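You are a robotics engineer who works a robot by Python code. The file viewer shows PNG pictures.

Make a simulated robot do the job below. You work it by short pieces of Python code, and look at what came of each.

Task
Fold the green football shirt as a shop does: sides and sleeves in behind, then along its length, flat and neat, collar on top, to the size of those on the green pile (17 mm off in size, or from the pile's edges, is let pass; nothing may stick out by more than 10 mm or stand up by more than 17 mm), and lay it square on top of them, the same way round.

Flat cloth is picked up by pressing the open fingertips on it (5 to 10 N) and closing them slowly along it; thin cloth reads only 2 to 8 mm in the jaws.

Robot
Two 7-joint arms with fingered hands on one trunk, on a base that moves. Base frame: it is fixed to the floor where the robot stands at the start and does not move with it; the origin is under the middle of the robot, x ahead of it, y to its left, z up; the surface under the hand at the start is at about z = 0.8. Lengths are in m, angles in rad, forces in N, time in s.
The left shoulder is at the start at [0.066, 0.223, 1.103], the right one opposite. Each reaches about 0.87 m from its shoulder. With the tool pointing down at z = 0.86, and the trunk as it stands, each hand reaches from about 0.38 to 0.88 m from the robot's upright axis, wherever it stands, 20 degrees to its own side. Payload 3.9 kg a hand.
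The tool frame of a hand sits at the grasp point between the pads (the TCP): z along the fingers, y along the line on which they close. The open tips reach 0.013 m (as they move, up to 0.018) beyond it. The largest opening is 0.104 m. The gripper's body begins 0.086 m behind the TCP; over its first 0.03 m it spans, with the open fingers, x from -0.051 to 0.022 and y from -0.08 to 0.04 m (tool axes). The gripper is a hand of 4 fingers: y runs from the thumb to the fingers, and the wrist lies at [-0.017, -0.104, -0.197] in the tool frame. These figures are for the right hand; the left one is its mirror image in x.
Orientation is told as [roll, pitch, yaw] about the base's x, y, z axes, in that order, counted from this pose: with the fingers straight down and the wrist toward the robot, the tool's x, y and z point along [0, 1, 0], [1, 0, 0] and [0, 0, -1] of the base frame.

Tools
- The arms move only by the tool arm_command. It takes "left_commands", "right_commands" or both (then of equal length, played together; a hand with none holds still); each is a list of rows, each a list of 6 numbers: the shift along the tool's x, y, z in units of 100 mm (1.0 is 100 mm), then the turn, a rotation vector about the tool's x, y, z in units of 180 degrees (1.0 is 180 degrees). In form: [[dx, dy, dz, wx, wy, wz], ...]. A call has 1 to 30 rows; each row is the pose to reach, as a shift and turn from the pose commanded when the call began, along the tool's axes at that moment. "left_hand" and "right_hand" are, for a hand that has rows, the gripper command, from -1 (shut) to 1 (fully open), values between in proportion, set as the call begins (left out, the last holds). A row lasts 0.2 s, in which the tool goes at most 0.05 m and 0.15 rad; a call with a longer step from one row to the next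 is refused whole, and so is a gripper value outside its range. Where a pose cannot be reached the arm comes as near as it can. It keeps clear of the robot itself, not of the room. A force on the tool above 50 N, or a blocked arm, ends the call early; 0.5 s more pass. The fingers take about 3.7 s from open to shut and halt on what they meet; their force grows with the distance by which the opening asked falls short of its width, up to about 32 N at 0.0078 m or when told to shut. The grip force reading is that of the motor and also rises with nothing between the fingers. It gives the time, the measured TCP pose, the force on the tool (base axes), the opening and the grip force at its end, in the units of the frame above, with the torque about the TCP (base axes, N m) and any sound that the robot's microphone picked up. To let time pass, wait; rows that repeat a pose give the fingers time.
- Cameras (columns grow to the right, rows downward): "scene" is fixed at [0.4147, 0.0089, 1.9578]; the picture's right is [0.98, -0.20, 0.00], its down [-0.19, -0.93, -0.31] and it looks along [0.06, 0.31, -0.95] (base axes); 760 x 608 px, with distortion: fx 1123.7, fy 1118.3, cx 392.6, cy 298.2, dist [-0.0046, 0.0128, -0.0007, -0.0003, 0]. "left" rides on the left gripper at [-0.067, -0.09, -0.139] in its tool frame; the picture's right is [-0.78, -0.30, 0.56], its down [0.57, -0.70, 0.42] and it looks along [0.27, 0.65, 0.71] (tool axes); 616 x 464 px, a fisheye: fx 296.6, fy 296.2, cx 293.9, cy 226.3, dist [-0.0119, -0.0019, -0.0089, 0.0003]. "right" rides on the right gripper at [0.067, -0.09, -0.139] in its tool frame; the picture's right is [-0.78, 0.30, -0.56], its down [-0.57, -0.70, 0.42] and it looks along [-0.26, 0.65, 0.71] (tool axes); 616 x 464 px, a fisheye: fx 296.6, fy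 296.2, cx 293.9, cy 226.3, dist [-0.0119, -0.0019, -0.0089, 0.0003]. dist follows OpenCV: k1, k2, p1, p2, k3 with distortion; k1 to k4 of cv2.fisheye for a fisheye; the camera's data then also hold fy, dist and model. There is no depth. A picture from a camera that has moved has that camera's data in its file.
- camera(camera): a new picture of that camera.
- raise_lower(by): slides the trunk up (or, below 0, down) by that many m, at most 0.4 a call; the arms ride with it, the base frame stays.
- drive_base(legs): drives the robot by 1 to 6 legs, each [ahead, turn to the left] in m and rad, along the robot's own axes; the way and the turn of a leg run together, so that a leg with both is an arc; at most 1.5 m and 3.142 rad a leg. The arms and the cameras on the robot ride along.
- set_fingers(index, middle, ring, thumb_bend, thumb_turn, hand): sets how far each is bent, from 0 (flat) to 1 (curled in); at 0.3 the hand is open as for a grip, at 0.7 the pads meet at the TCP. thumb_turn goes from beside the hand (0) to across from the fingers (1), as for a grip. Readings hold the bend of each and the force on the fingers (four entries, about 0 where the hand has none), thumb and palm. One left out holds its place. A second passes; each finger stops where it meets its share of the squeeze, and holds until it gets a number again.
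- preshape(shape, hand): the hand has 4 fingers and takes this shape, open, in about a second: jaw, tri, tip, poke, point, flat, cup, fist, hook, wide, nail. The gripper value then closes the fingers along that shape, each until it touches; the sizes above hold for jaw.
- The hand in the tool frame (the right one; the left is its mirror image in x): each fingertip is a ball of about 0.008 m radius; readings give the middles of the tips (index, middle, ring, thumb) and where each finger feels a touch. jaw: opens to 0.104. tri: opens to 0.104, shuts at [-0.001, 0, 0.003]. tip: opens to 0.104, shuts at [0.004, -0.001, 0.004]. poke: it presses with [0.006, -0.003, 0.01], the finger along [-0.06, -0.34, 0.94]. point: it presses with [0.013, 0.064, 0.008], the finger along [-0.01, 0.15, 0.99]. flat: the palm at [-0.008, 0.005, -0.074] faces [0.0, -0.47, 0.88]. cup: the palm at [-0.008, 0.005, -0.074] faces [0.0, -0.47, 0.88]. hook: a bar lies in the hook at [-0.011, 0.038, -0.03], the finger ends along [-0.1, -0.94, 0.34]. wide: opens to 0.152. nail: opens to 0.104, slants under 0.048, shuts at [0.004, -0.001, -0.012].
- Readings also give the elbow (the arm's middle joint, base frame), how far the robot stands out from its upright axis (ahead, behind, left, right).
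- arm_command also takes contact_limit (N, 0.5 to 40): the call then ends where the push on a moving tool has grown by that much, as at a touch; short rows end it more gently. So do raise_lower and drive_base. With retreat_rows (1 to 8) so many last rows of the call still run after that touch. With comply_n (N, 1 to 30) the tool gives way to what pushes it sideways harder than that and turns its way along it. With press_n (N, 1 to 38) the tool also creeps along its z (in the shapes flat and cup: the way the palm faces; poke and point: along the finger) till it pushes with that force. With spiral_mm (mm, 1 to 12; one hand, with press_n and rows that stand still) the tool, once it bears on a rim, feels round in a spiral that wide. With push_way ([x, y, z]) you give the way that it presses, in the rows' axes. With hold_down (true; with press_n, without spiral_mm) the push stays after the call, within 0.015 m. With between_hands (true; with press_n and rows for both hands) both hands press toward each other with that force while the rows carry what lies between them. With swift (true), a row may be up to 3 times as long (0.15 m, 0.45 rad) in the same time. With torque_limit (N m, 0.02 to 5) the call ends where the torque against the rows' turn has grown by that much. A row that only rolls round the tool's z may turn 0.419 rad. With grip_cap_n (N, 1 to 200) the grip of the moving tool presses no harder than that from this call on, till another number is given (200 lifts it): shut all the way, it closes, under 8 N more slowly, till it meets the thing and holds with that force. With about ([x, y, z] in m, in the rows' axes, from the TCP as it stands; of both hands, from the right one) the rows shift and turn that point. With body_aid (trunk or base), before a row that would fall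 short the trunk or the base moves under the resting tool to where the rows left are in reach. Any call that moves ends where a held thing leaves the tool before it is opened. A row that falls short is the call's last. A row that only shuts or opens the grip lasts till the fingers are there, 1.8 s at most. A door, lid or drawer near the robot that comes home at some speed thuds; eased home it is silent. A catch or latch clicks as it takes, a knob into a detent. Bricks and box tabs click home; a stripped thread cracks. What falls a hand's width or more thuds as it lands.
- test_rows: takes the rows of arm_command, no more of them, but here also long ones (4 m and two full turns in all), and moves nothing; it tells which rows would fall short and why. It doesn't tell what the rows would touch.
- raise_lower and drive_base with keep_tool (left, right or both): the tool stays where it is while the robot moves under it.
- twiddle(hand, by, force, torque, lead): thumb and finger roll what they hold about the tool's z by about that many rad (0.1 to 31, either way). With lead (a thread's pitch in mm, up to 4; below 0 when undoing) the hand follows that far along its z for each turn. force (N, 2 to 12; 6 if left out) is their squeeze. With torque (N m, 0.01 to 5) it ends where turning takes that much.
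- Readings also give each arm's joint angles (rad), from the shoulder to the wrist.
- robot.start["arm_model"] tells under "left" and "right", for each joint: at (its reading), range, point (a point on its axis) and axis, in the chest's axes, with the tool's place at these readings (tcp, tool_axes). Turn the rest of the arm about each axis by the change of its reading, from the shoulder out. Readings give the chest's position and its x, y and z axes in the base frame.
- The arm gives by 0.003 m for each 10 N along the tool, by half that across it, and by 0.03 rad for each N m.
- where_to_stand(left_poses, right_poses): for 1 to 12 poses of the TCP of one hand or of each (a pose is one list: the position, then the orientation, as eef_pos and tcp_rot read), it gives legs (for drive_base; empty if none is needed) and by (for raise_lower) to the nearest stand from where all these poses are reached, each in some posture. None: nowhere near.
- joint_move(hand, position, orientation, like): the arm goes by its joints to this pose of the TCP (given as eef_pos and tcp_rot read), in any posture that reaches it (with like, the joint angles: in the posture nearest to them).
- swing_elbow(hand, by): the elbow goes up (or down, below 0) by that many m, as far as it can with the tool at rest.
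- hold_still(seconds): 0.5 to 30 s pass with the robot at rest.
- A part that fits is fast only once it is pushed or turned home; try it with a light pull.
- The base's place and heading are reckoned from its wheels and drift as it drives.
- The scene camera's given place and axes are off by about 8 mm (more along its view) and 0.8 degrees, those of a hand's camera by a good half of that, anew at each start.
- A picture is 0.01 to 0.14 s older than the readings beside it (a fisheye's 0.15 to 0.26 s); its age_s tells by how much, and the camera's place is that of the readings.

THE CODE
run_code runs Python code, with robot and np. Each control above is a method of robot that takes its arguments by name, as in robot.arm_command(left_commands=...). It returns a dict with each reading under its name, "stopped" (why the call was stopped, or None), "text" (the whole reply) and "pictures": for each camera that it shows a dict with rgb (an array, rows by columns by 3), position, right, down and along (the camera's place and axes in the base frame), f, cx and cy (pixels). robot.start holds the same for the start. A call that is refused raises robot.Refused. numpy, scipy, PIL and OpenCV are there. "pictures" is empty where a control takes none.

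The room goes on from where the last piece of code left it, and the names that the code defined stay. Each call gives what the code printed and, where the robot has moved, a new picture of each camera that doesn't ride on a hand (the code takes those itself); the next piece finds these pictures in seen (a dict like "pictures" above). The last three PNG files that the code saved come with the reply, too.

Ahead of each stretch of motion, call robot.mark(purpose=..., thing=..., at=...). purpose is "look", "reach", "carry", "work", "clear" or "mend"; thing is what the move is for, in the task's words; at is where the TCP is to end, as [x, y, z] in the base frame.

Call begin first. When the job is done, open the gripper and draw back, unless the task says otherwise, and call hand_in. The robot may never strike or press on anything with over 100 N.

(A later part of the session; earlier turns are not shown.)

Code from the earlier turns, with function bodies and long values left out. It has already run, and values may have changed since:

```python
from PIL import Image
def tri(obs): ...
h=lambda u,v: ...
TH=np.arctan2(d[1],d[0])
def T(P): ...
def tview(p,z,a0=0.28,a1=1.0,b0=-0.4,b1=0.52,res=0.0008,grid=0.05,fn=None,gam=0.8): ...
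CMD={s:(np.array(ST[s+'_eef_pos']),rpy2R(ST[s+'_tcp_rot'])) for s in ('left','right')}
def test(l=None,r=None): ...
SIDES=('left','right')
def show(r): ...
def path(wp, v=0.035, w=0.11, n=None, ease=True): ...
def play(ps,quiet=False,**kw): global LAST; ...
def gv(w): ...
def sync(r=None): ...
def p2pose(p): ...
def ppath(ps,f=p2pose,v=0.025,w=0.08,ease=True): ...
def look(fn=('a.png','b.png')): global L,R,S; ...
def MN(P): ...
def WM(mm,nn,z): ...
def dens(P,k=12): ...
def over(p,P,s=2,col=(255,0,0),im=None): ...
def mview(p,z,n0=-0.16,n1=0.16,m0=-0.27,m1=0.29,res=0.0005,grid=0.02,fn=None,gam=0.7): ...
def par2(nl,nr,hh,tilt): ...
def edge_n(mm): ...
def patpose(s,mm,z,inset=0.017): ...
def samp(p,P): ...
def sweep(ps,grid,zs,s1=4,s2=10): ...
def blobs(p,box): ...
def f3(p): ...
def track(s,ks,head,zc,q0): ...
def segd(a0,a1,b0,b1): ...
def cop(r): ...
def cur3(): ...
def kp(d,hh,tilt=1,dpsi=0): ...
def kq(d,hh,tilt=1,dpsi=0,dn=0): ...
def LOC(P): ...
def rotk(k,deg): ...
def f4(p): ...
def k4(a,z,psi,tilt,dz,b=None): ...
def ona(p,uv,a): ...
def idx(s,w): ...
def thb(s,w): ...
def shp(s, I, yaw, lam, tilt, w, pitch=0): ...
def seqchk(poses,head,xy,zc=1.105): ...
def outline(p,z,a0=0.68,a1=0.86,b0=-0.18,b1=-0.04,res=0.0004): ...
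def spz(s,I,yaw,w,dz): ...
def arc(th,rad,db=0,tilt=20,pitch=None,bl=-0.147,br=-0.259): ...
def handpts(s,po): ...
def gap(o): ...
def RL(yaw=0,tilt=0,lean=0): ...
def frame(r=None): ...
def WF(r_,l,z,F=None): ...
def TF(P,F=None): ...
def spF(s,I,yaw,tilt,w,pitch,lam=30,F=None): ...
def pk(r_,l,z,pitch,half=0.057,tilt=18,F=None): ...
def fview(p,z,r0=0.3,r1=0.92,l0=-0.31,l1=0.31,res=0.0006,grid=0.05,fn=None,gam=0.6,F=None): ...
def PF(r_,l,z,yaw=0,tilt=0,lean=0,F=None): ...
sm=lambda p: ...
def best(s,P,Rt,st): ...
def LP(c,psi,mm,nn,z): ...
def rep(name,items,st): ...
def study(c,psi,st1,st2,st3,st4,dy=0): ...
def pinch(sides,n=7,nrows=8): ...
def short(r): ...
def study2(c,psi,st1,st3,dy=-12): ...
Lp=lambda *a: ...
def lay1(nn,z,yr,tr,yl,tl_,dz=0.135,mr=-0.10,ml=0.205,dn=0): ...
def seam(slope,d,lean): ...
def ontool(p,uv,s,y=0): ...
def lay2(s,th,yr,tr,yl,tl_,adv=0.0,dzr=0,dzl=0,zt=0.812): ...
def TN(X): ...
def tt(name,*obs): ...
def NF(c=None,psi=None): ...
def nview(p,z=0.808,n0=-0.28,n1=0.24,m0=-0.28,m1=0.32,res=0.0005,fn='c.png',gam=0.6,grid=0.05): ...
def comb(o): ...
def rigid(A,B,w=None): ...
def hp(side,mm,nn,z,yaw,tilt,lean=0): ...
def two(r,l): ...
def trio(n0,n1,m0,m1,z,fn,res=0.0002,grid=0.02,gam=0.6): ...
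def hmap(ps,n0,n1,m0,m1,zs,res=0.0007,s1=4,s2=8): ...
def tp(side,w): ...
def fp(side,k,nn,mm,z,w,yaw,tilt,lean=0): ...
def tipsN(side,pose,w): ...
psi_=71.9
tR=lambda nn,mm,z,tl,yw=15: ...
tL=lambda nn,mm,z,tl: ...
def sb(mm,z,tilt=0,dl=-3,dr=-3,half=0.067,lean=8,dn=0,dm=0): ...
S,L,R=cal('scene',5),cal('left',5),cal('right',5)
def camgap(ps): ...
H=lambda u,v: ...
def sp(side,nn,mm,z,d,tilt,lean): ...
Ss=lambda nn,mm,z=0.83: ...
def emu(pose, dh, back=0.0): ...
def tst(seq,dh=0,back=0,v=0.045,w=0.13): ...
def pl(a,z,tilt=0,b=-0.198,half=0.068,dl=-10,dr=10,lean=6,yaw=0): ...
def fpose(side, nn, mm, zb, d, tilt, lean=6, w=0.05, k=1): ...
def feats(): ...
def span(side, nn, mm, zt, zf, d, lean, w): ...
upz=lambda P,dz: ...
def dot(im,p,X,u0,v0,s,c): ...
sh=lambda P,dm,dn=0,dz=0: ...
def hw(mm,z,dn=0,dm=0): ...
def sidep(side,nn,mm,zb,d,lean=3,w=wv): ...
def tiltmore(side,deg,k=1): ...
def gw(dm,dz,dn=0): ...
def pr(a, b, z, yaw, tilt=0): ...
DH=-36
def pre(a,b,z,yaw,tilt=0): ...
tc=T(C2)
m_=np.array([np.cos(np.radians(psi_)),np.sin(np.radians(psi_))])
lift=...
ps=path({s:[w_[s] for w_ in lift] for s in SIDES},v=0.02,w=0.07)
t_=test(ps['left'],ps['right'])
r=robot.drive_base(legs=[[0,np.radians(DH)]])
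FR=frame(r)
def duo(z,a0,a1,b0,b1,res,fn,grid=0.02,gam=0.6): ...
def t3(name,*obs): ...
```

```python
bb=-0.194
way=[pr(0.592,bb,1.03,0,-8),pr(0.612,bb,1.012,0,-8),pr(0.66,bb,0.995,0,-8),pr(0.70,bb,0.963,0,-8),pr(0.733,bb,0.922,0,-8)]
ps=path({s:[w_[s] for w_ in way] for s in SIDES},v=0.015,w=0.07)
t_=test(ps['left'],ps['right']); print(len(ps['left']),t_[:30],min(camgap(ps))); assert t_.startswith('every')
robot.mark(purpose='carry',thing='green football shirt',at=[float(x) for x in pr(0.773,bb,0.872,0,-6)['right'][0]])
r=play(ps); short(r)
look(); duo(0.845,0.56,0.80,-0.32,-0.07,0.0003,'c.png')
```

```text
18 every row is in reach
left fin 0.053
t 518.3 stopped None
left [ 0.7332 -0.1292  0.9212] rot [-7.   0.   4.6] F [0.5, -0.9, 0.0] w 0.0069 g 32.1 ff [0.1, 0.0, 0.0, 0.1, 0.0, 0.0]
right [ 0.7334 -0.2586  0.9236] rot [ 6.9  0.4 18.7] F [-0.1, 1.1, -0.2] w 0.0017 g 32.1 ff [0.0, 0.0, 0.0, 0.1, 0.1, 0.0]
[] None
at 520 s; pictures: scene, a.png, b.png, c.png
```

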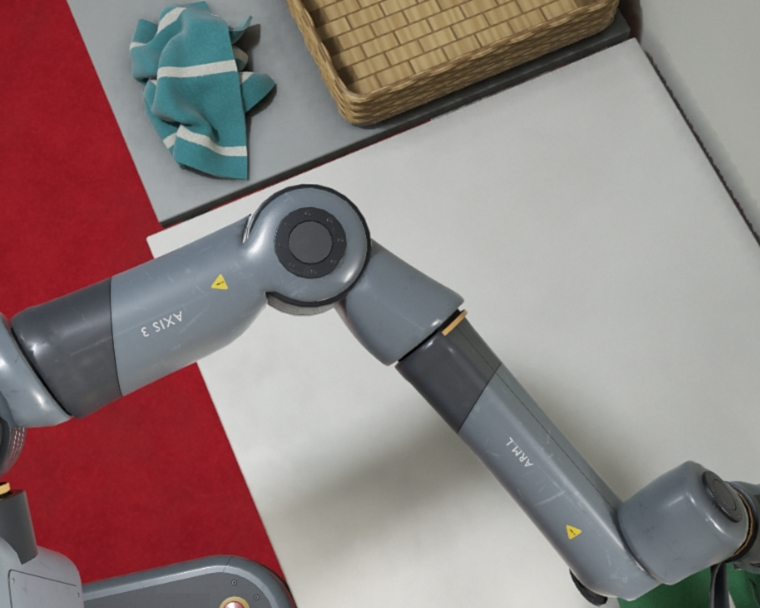

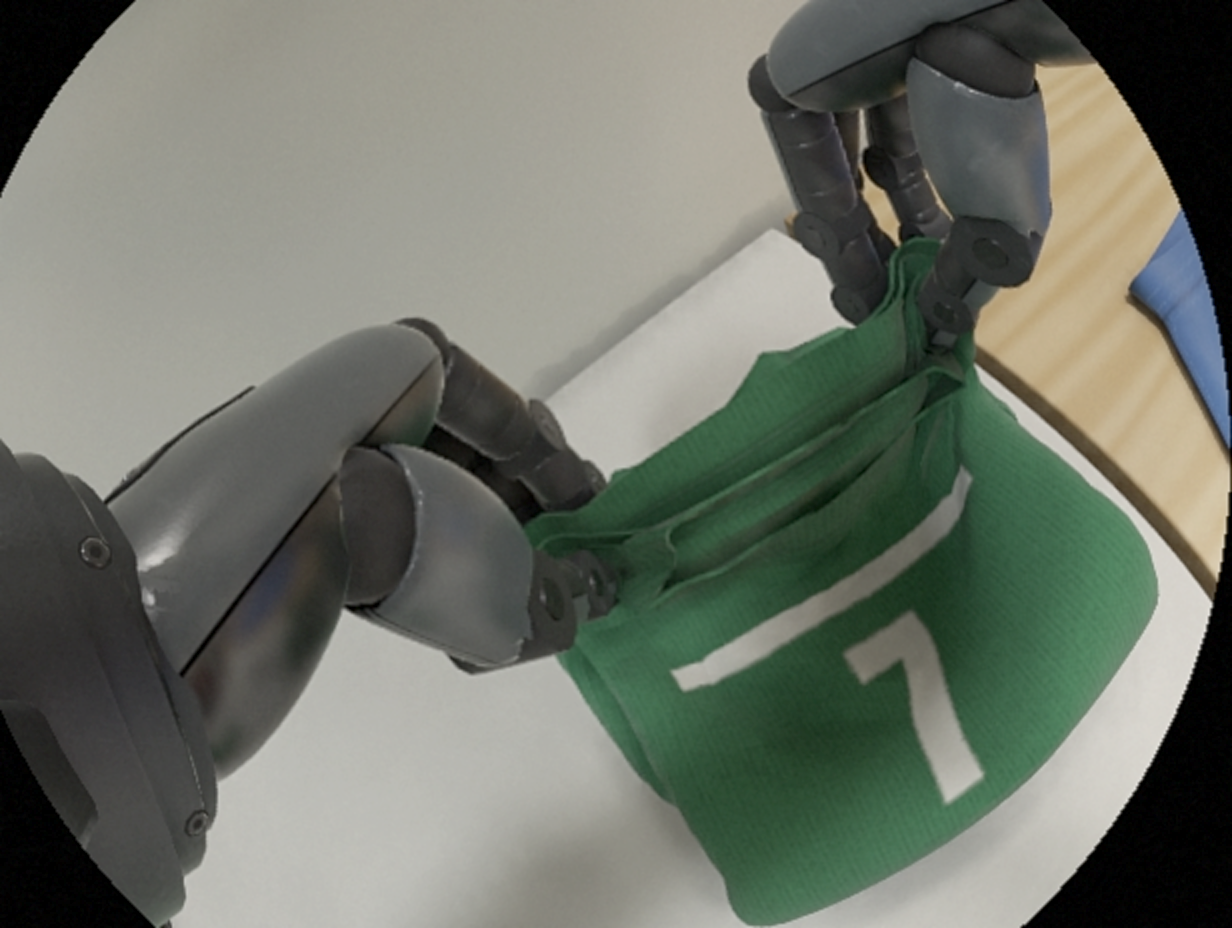

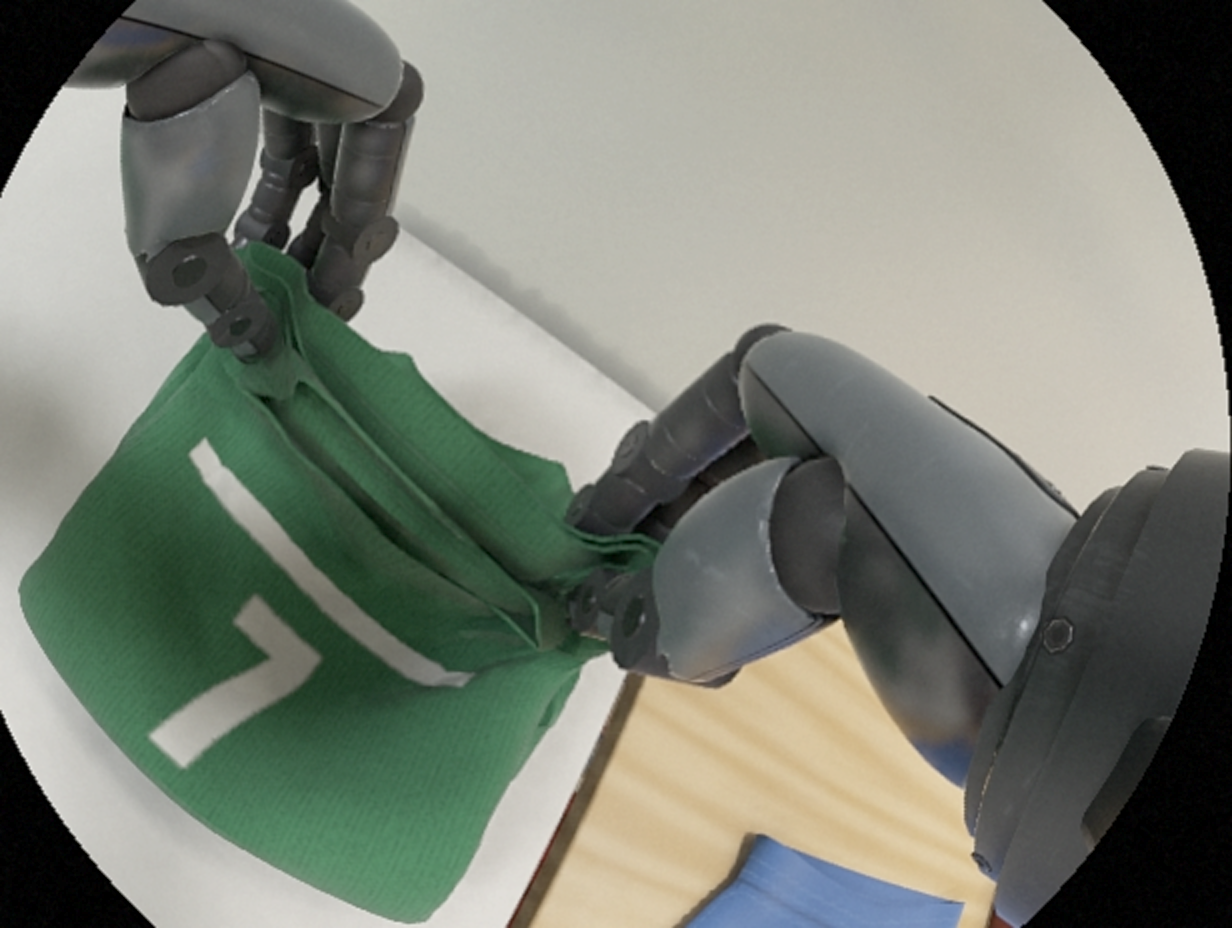

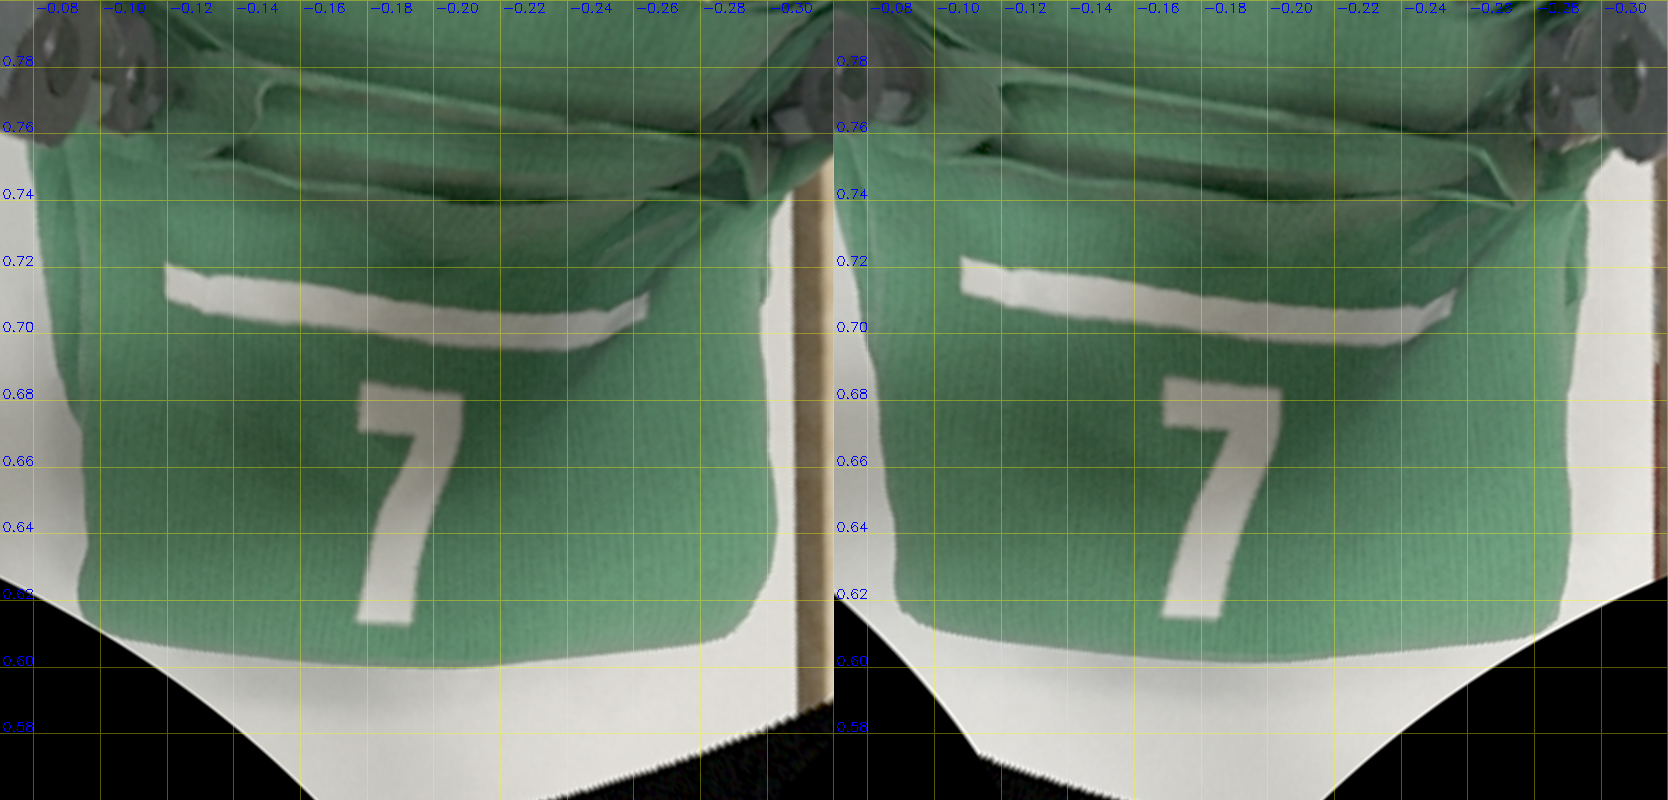

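```python
way=[pr(0.752,-0.1955,0.897,0,-7),pr(0.765,-0.1965,0.876,0,-6)]
ps=path({s:[w_[s] for w_ in way] for s in SIDES},v=0.009,w=0.07)
t_=test(ps['left'],ps['right']); assert t_.startswith('every')
r=play(ps); short(r)
look(); duo(0.86,0.57,0.84,-0.32,-0.07,0.0003,'c.png')
```

```text
t 525.0 stopped None
left [ 0.7654 -0.1314  0.8753] rot [-6.7 -1.7  4.4] F [0.4, -1.0, 0.6] w 0.0069 g 32.4 ff [0.0, 0.1, 0.1, 0.1, 0.0, 0.0]
right [ 0.7653 -0.2604  0.8779] rot [ 6.8 -1.8 18.9] F [0.1, 0.9, 0.7] w 0.0015 g 31.7 ff [0.0, 0.1, 0.1, 0.0, 0.0, 0.1]
[] None
at 527 s; pictures: scene, a.png, b.png, c.png
```

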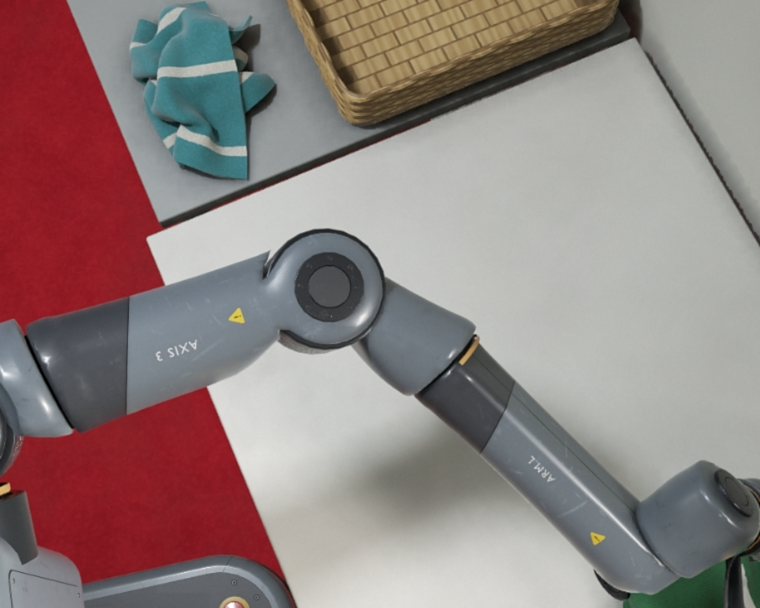

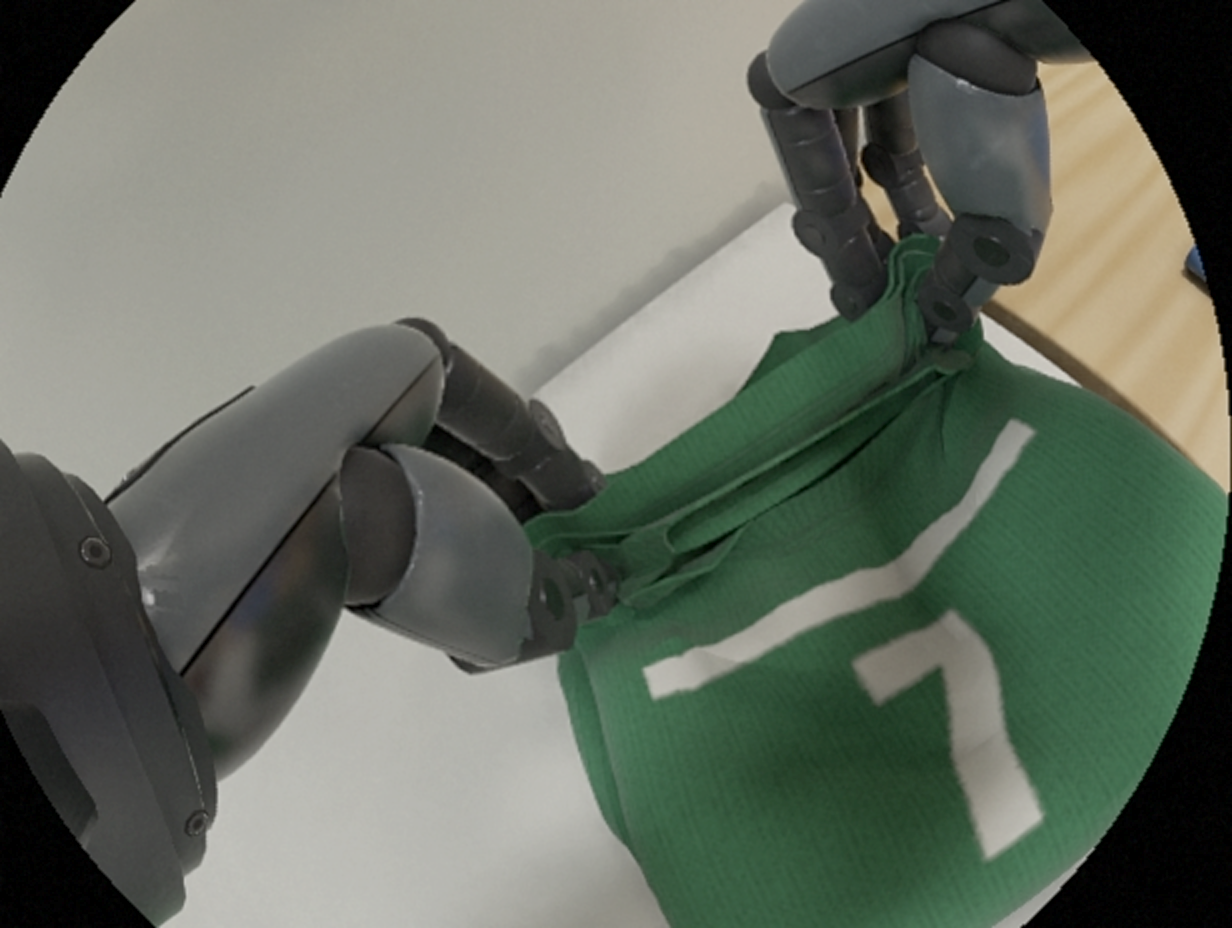

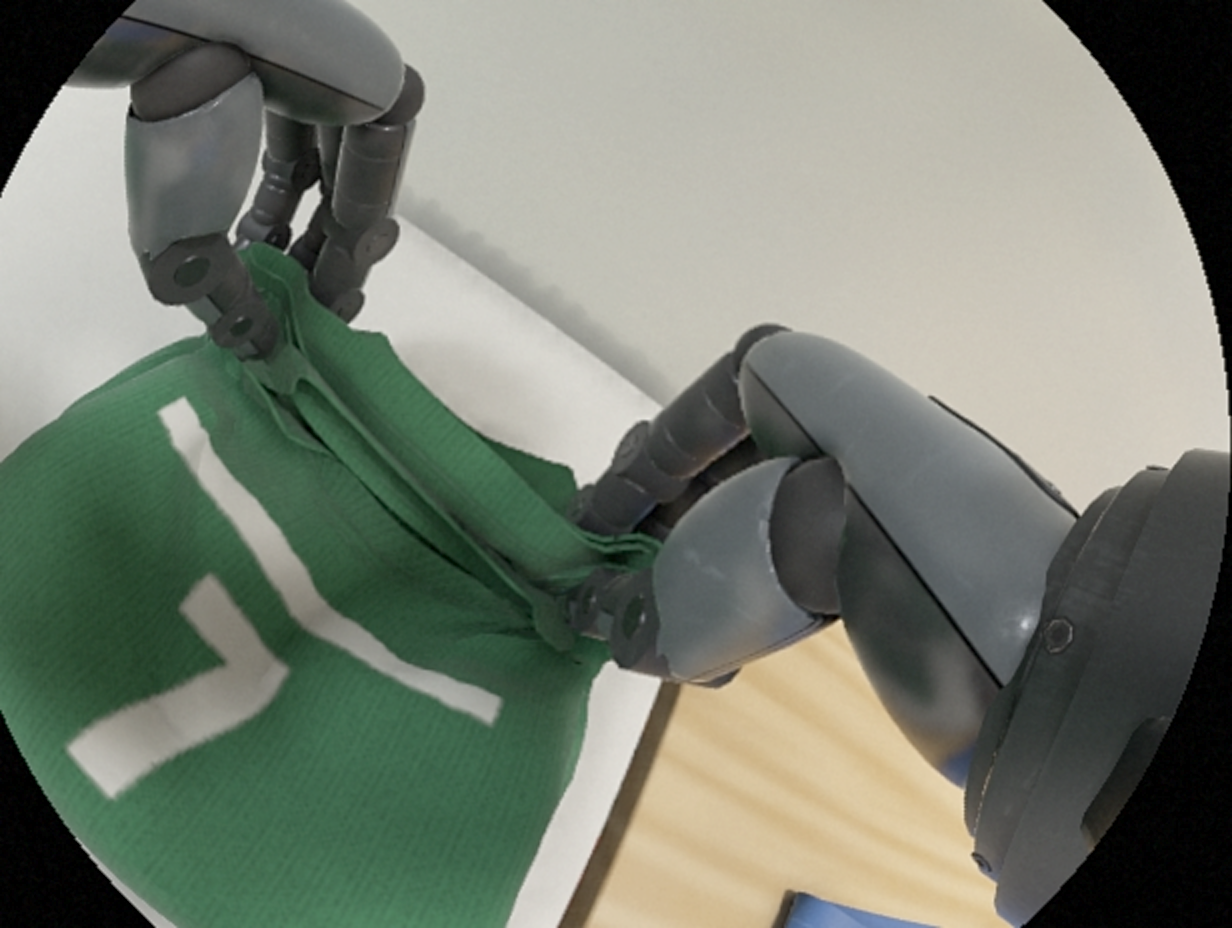

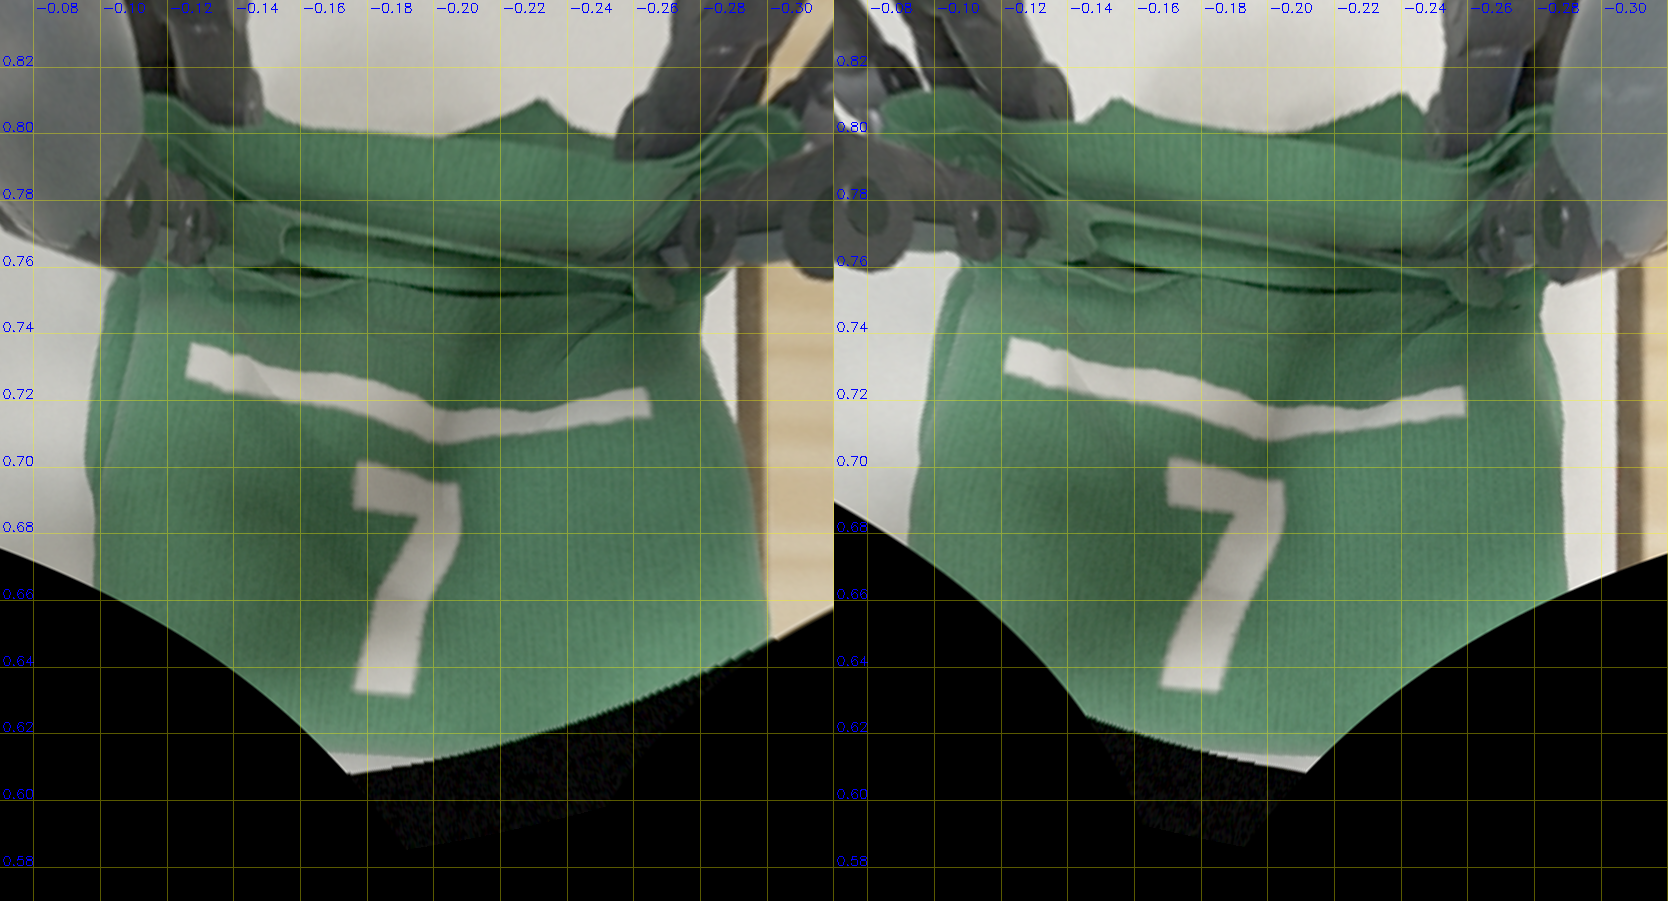

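```python
def P4(z=0.86): duo(z,0.57,0.86,-0.32,-0.07,0.0003,'c.png')
t3('7 foot L',(L,h(987,860)),(R,h(66,750)));t3('7 top L',(L,h(852,663)),(R,h(179,607)));t3('7 top R',(L,h(950,612)),(R,h(289,671)))
t3('stripe L',(L,h(643,668)),(R,h(185,398)));t3('stripe R',(L,h(1012,419)),(R,h(501,699)))
e1=pr(0.757,-0.197,0.874,0,-6)
ps=path({s:[e1[s]] for s in SIDES},n=4)
robot.mark(purpose='carry',thing='green football shirt',at=[float(x) for x in e1['right'][0]])
r=play(ps); short(r)
look(); P4()
```

```text
7 foot L [ 0.638  -0.175   0.8815] [0.0004 0.0004]
7 top L [ 0.6907 -0.1768  0.8866] [0.0051 0.0051]
7 top R [ 0.6941 -0.2052  0.8649] [0.0004 0.0004]
stripe L [ 0.7335 -0.1301  0.8703] [0.0007 0.0007]
stripe R [ 0.7192 -0.2552  0.8734] [0.0003 0.0003]
t 528.4 stopped None
left [ 0.7572 -0.1317  0.8743] rot [-6.7 -1.9  4.4] F [1.1, -0.7, 1.1] w 0.0069 g 31.9 ff [0.0, 0.0, 0.0, 0.1, 0.1, 0.0]
right [ 0.7574 -0.2606  0.8763] rot [ 6.8 -1.8 18.9] F [0.9, 0.7, 1.9] w 0.0015 g 31.9 ff [0.0, 0.1, 0.0, 0.0, 0.1, 0.0]
[] None
at 529 s; pictures: scene, a.png, b.png, c.png
```

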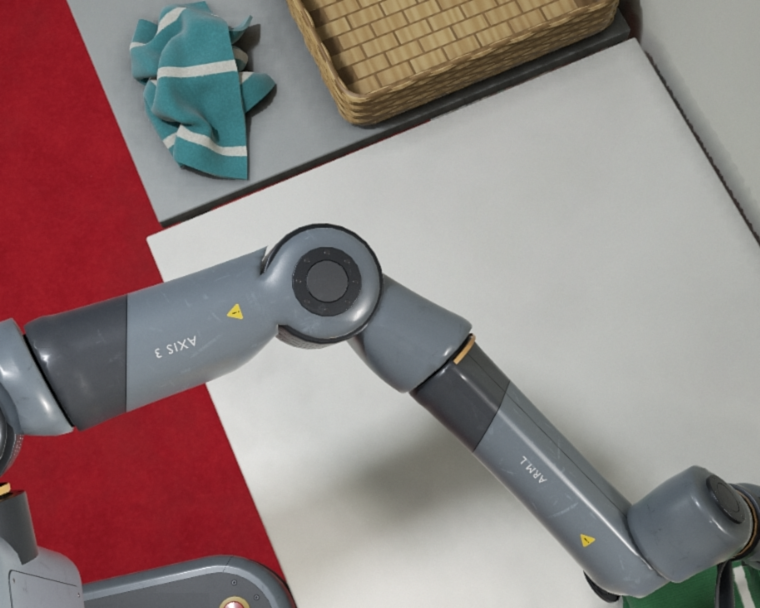

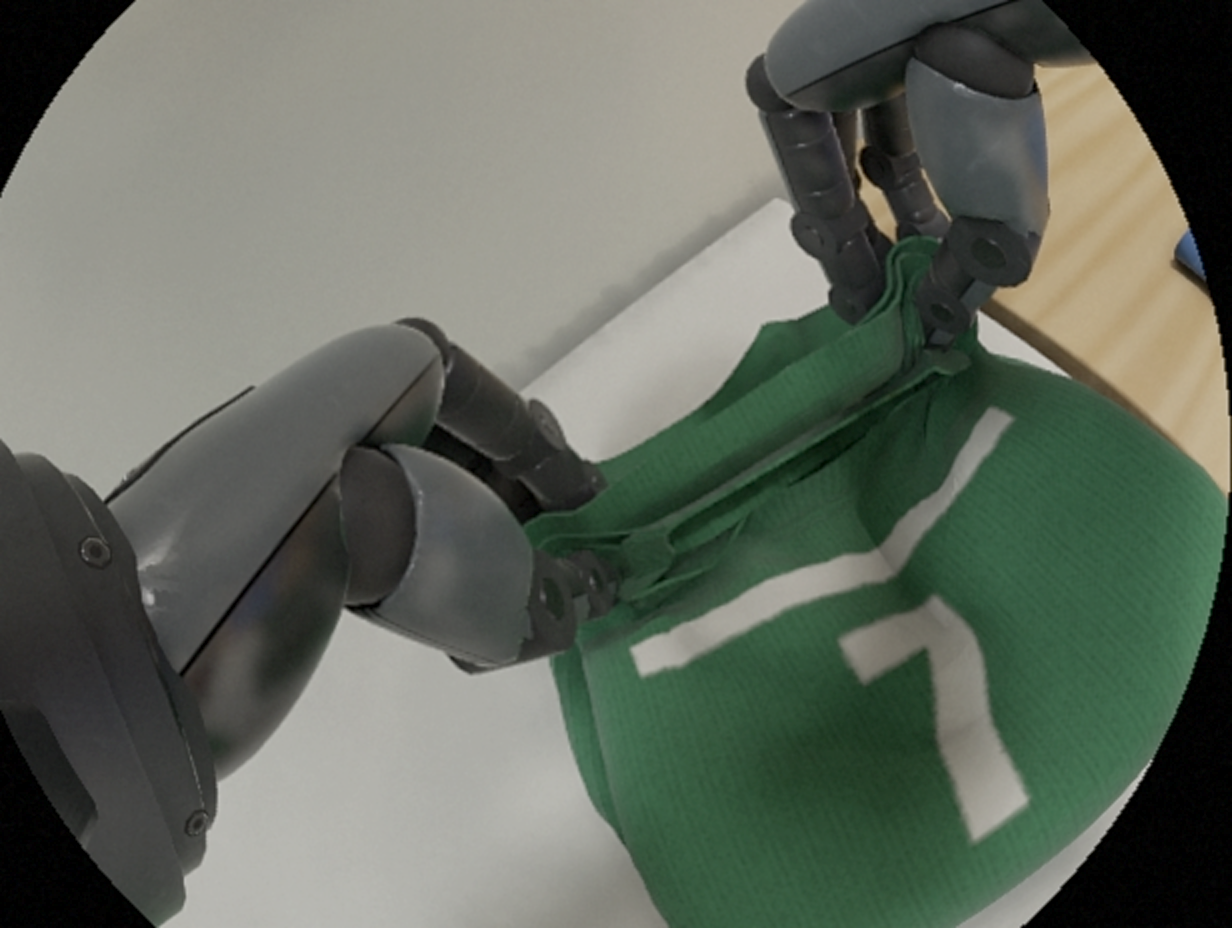

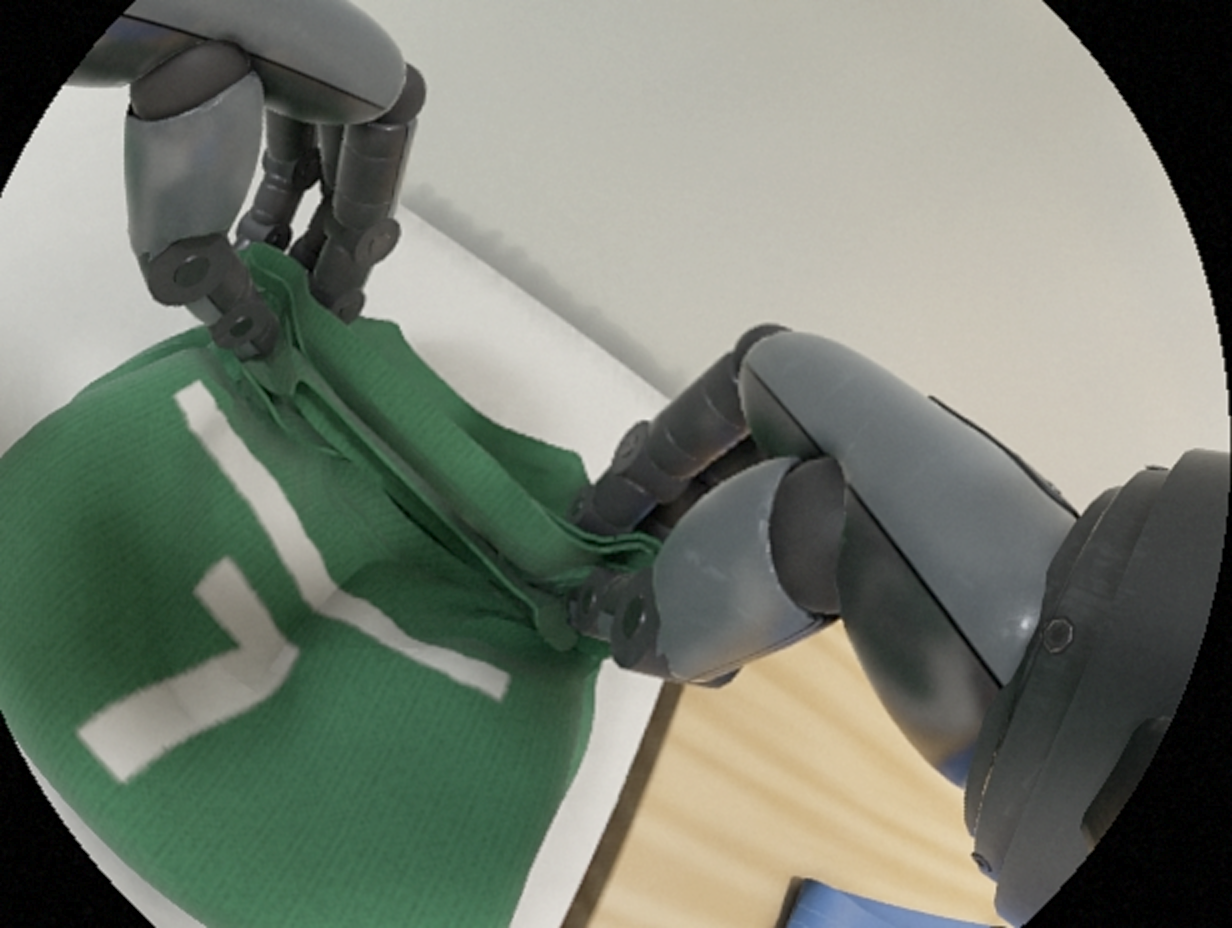

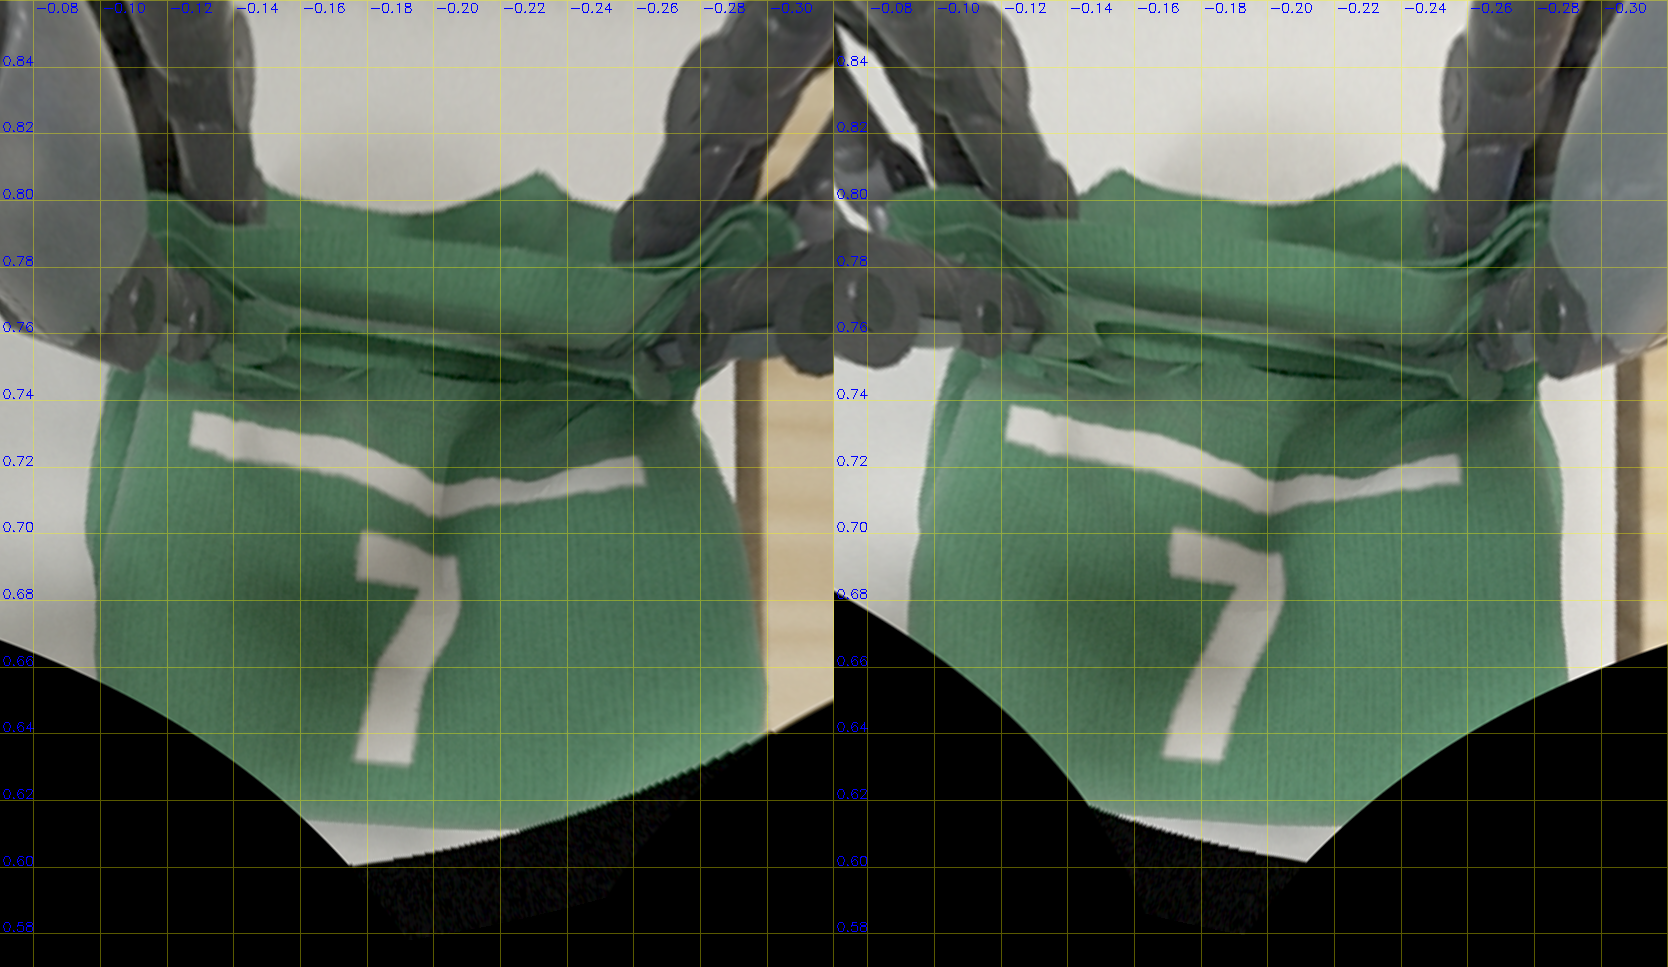

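```python
e1=pr(0.765,-0.1965,0.876,0,-6); e2=pr(0.774,-0.1965,0.882,0,-6); e3=pr(0.772,-0.1965,0.925,0,-6)
ps=path({s:[e1[s]] for s in SIDES},n=3)
r=play(ps,quiet=True); short(r)
ps=path({s:[e2[s],e3[s]] for s in SIDES},n=8); ps={s:[CMD[s]]*3+ps[s] for s in SIDES}
t_=test(ps['left'],ps['right']); assert t_.startswith('every')
robot.mark(purpose='clear',thing='green football shirt',at=[float(x) for x in e3['right'][0]])
r=play(ps,left_hand=gv(0.055),right_hand=gv(0.055)); short(r)
look(); P4()
```

```text
[] None
t 533.2 stopped None
left [ 0.7723 -0.1308  0.924 ] rot [-6.7 -1.8  4.3] F [0.4, -0.2, -0.3] w 0.0533 g 0.1 ff [0.1, 0.0, 0.0, 0.1, 0.1, 0.0]
right [ 0.7727 -0.2606  0.9263] rot [ 6.8 -1.8 18.9] F [0.1, 0.5, -0.4] w 0.0538 g 0.2 ff [0.0, 0.0, 0.0, 0.0, 0.0, 0.0]
[] None
at 533 s; pictures: scene, a.png, b.png, c.png
```

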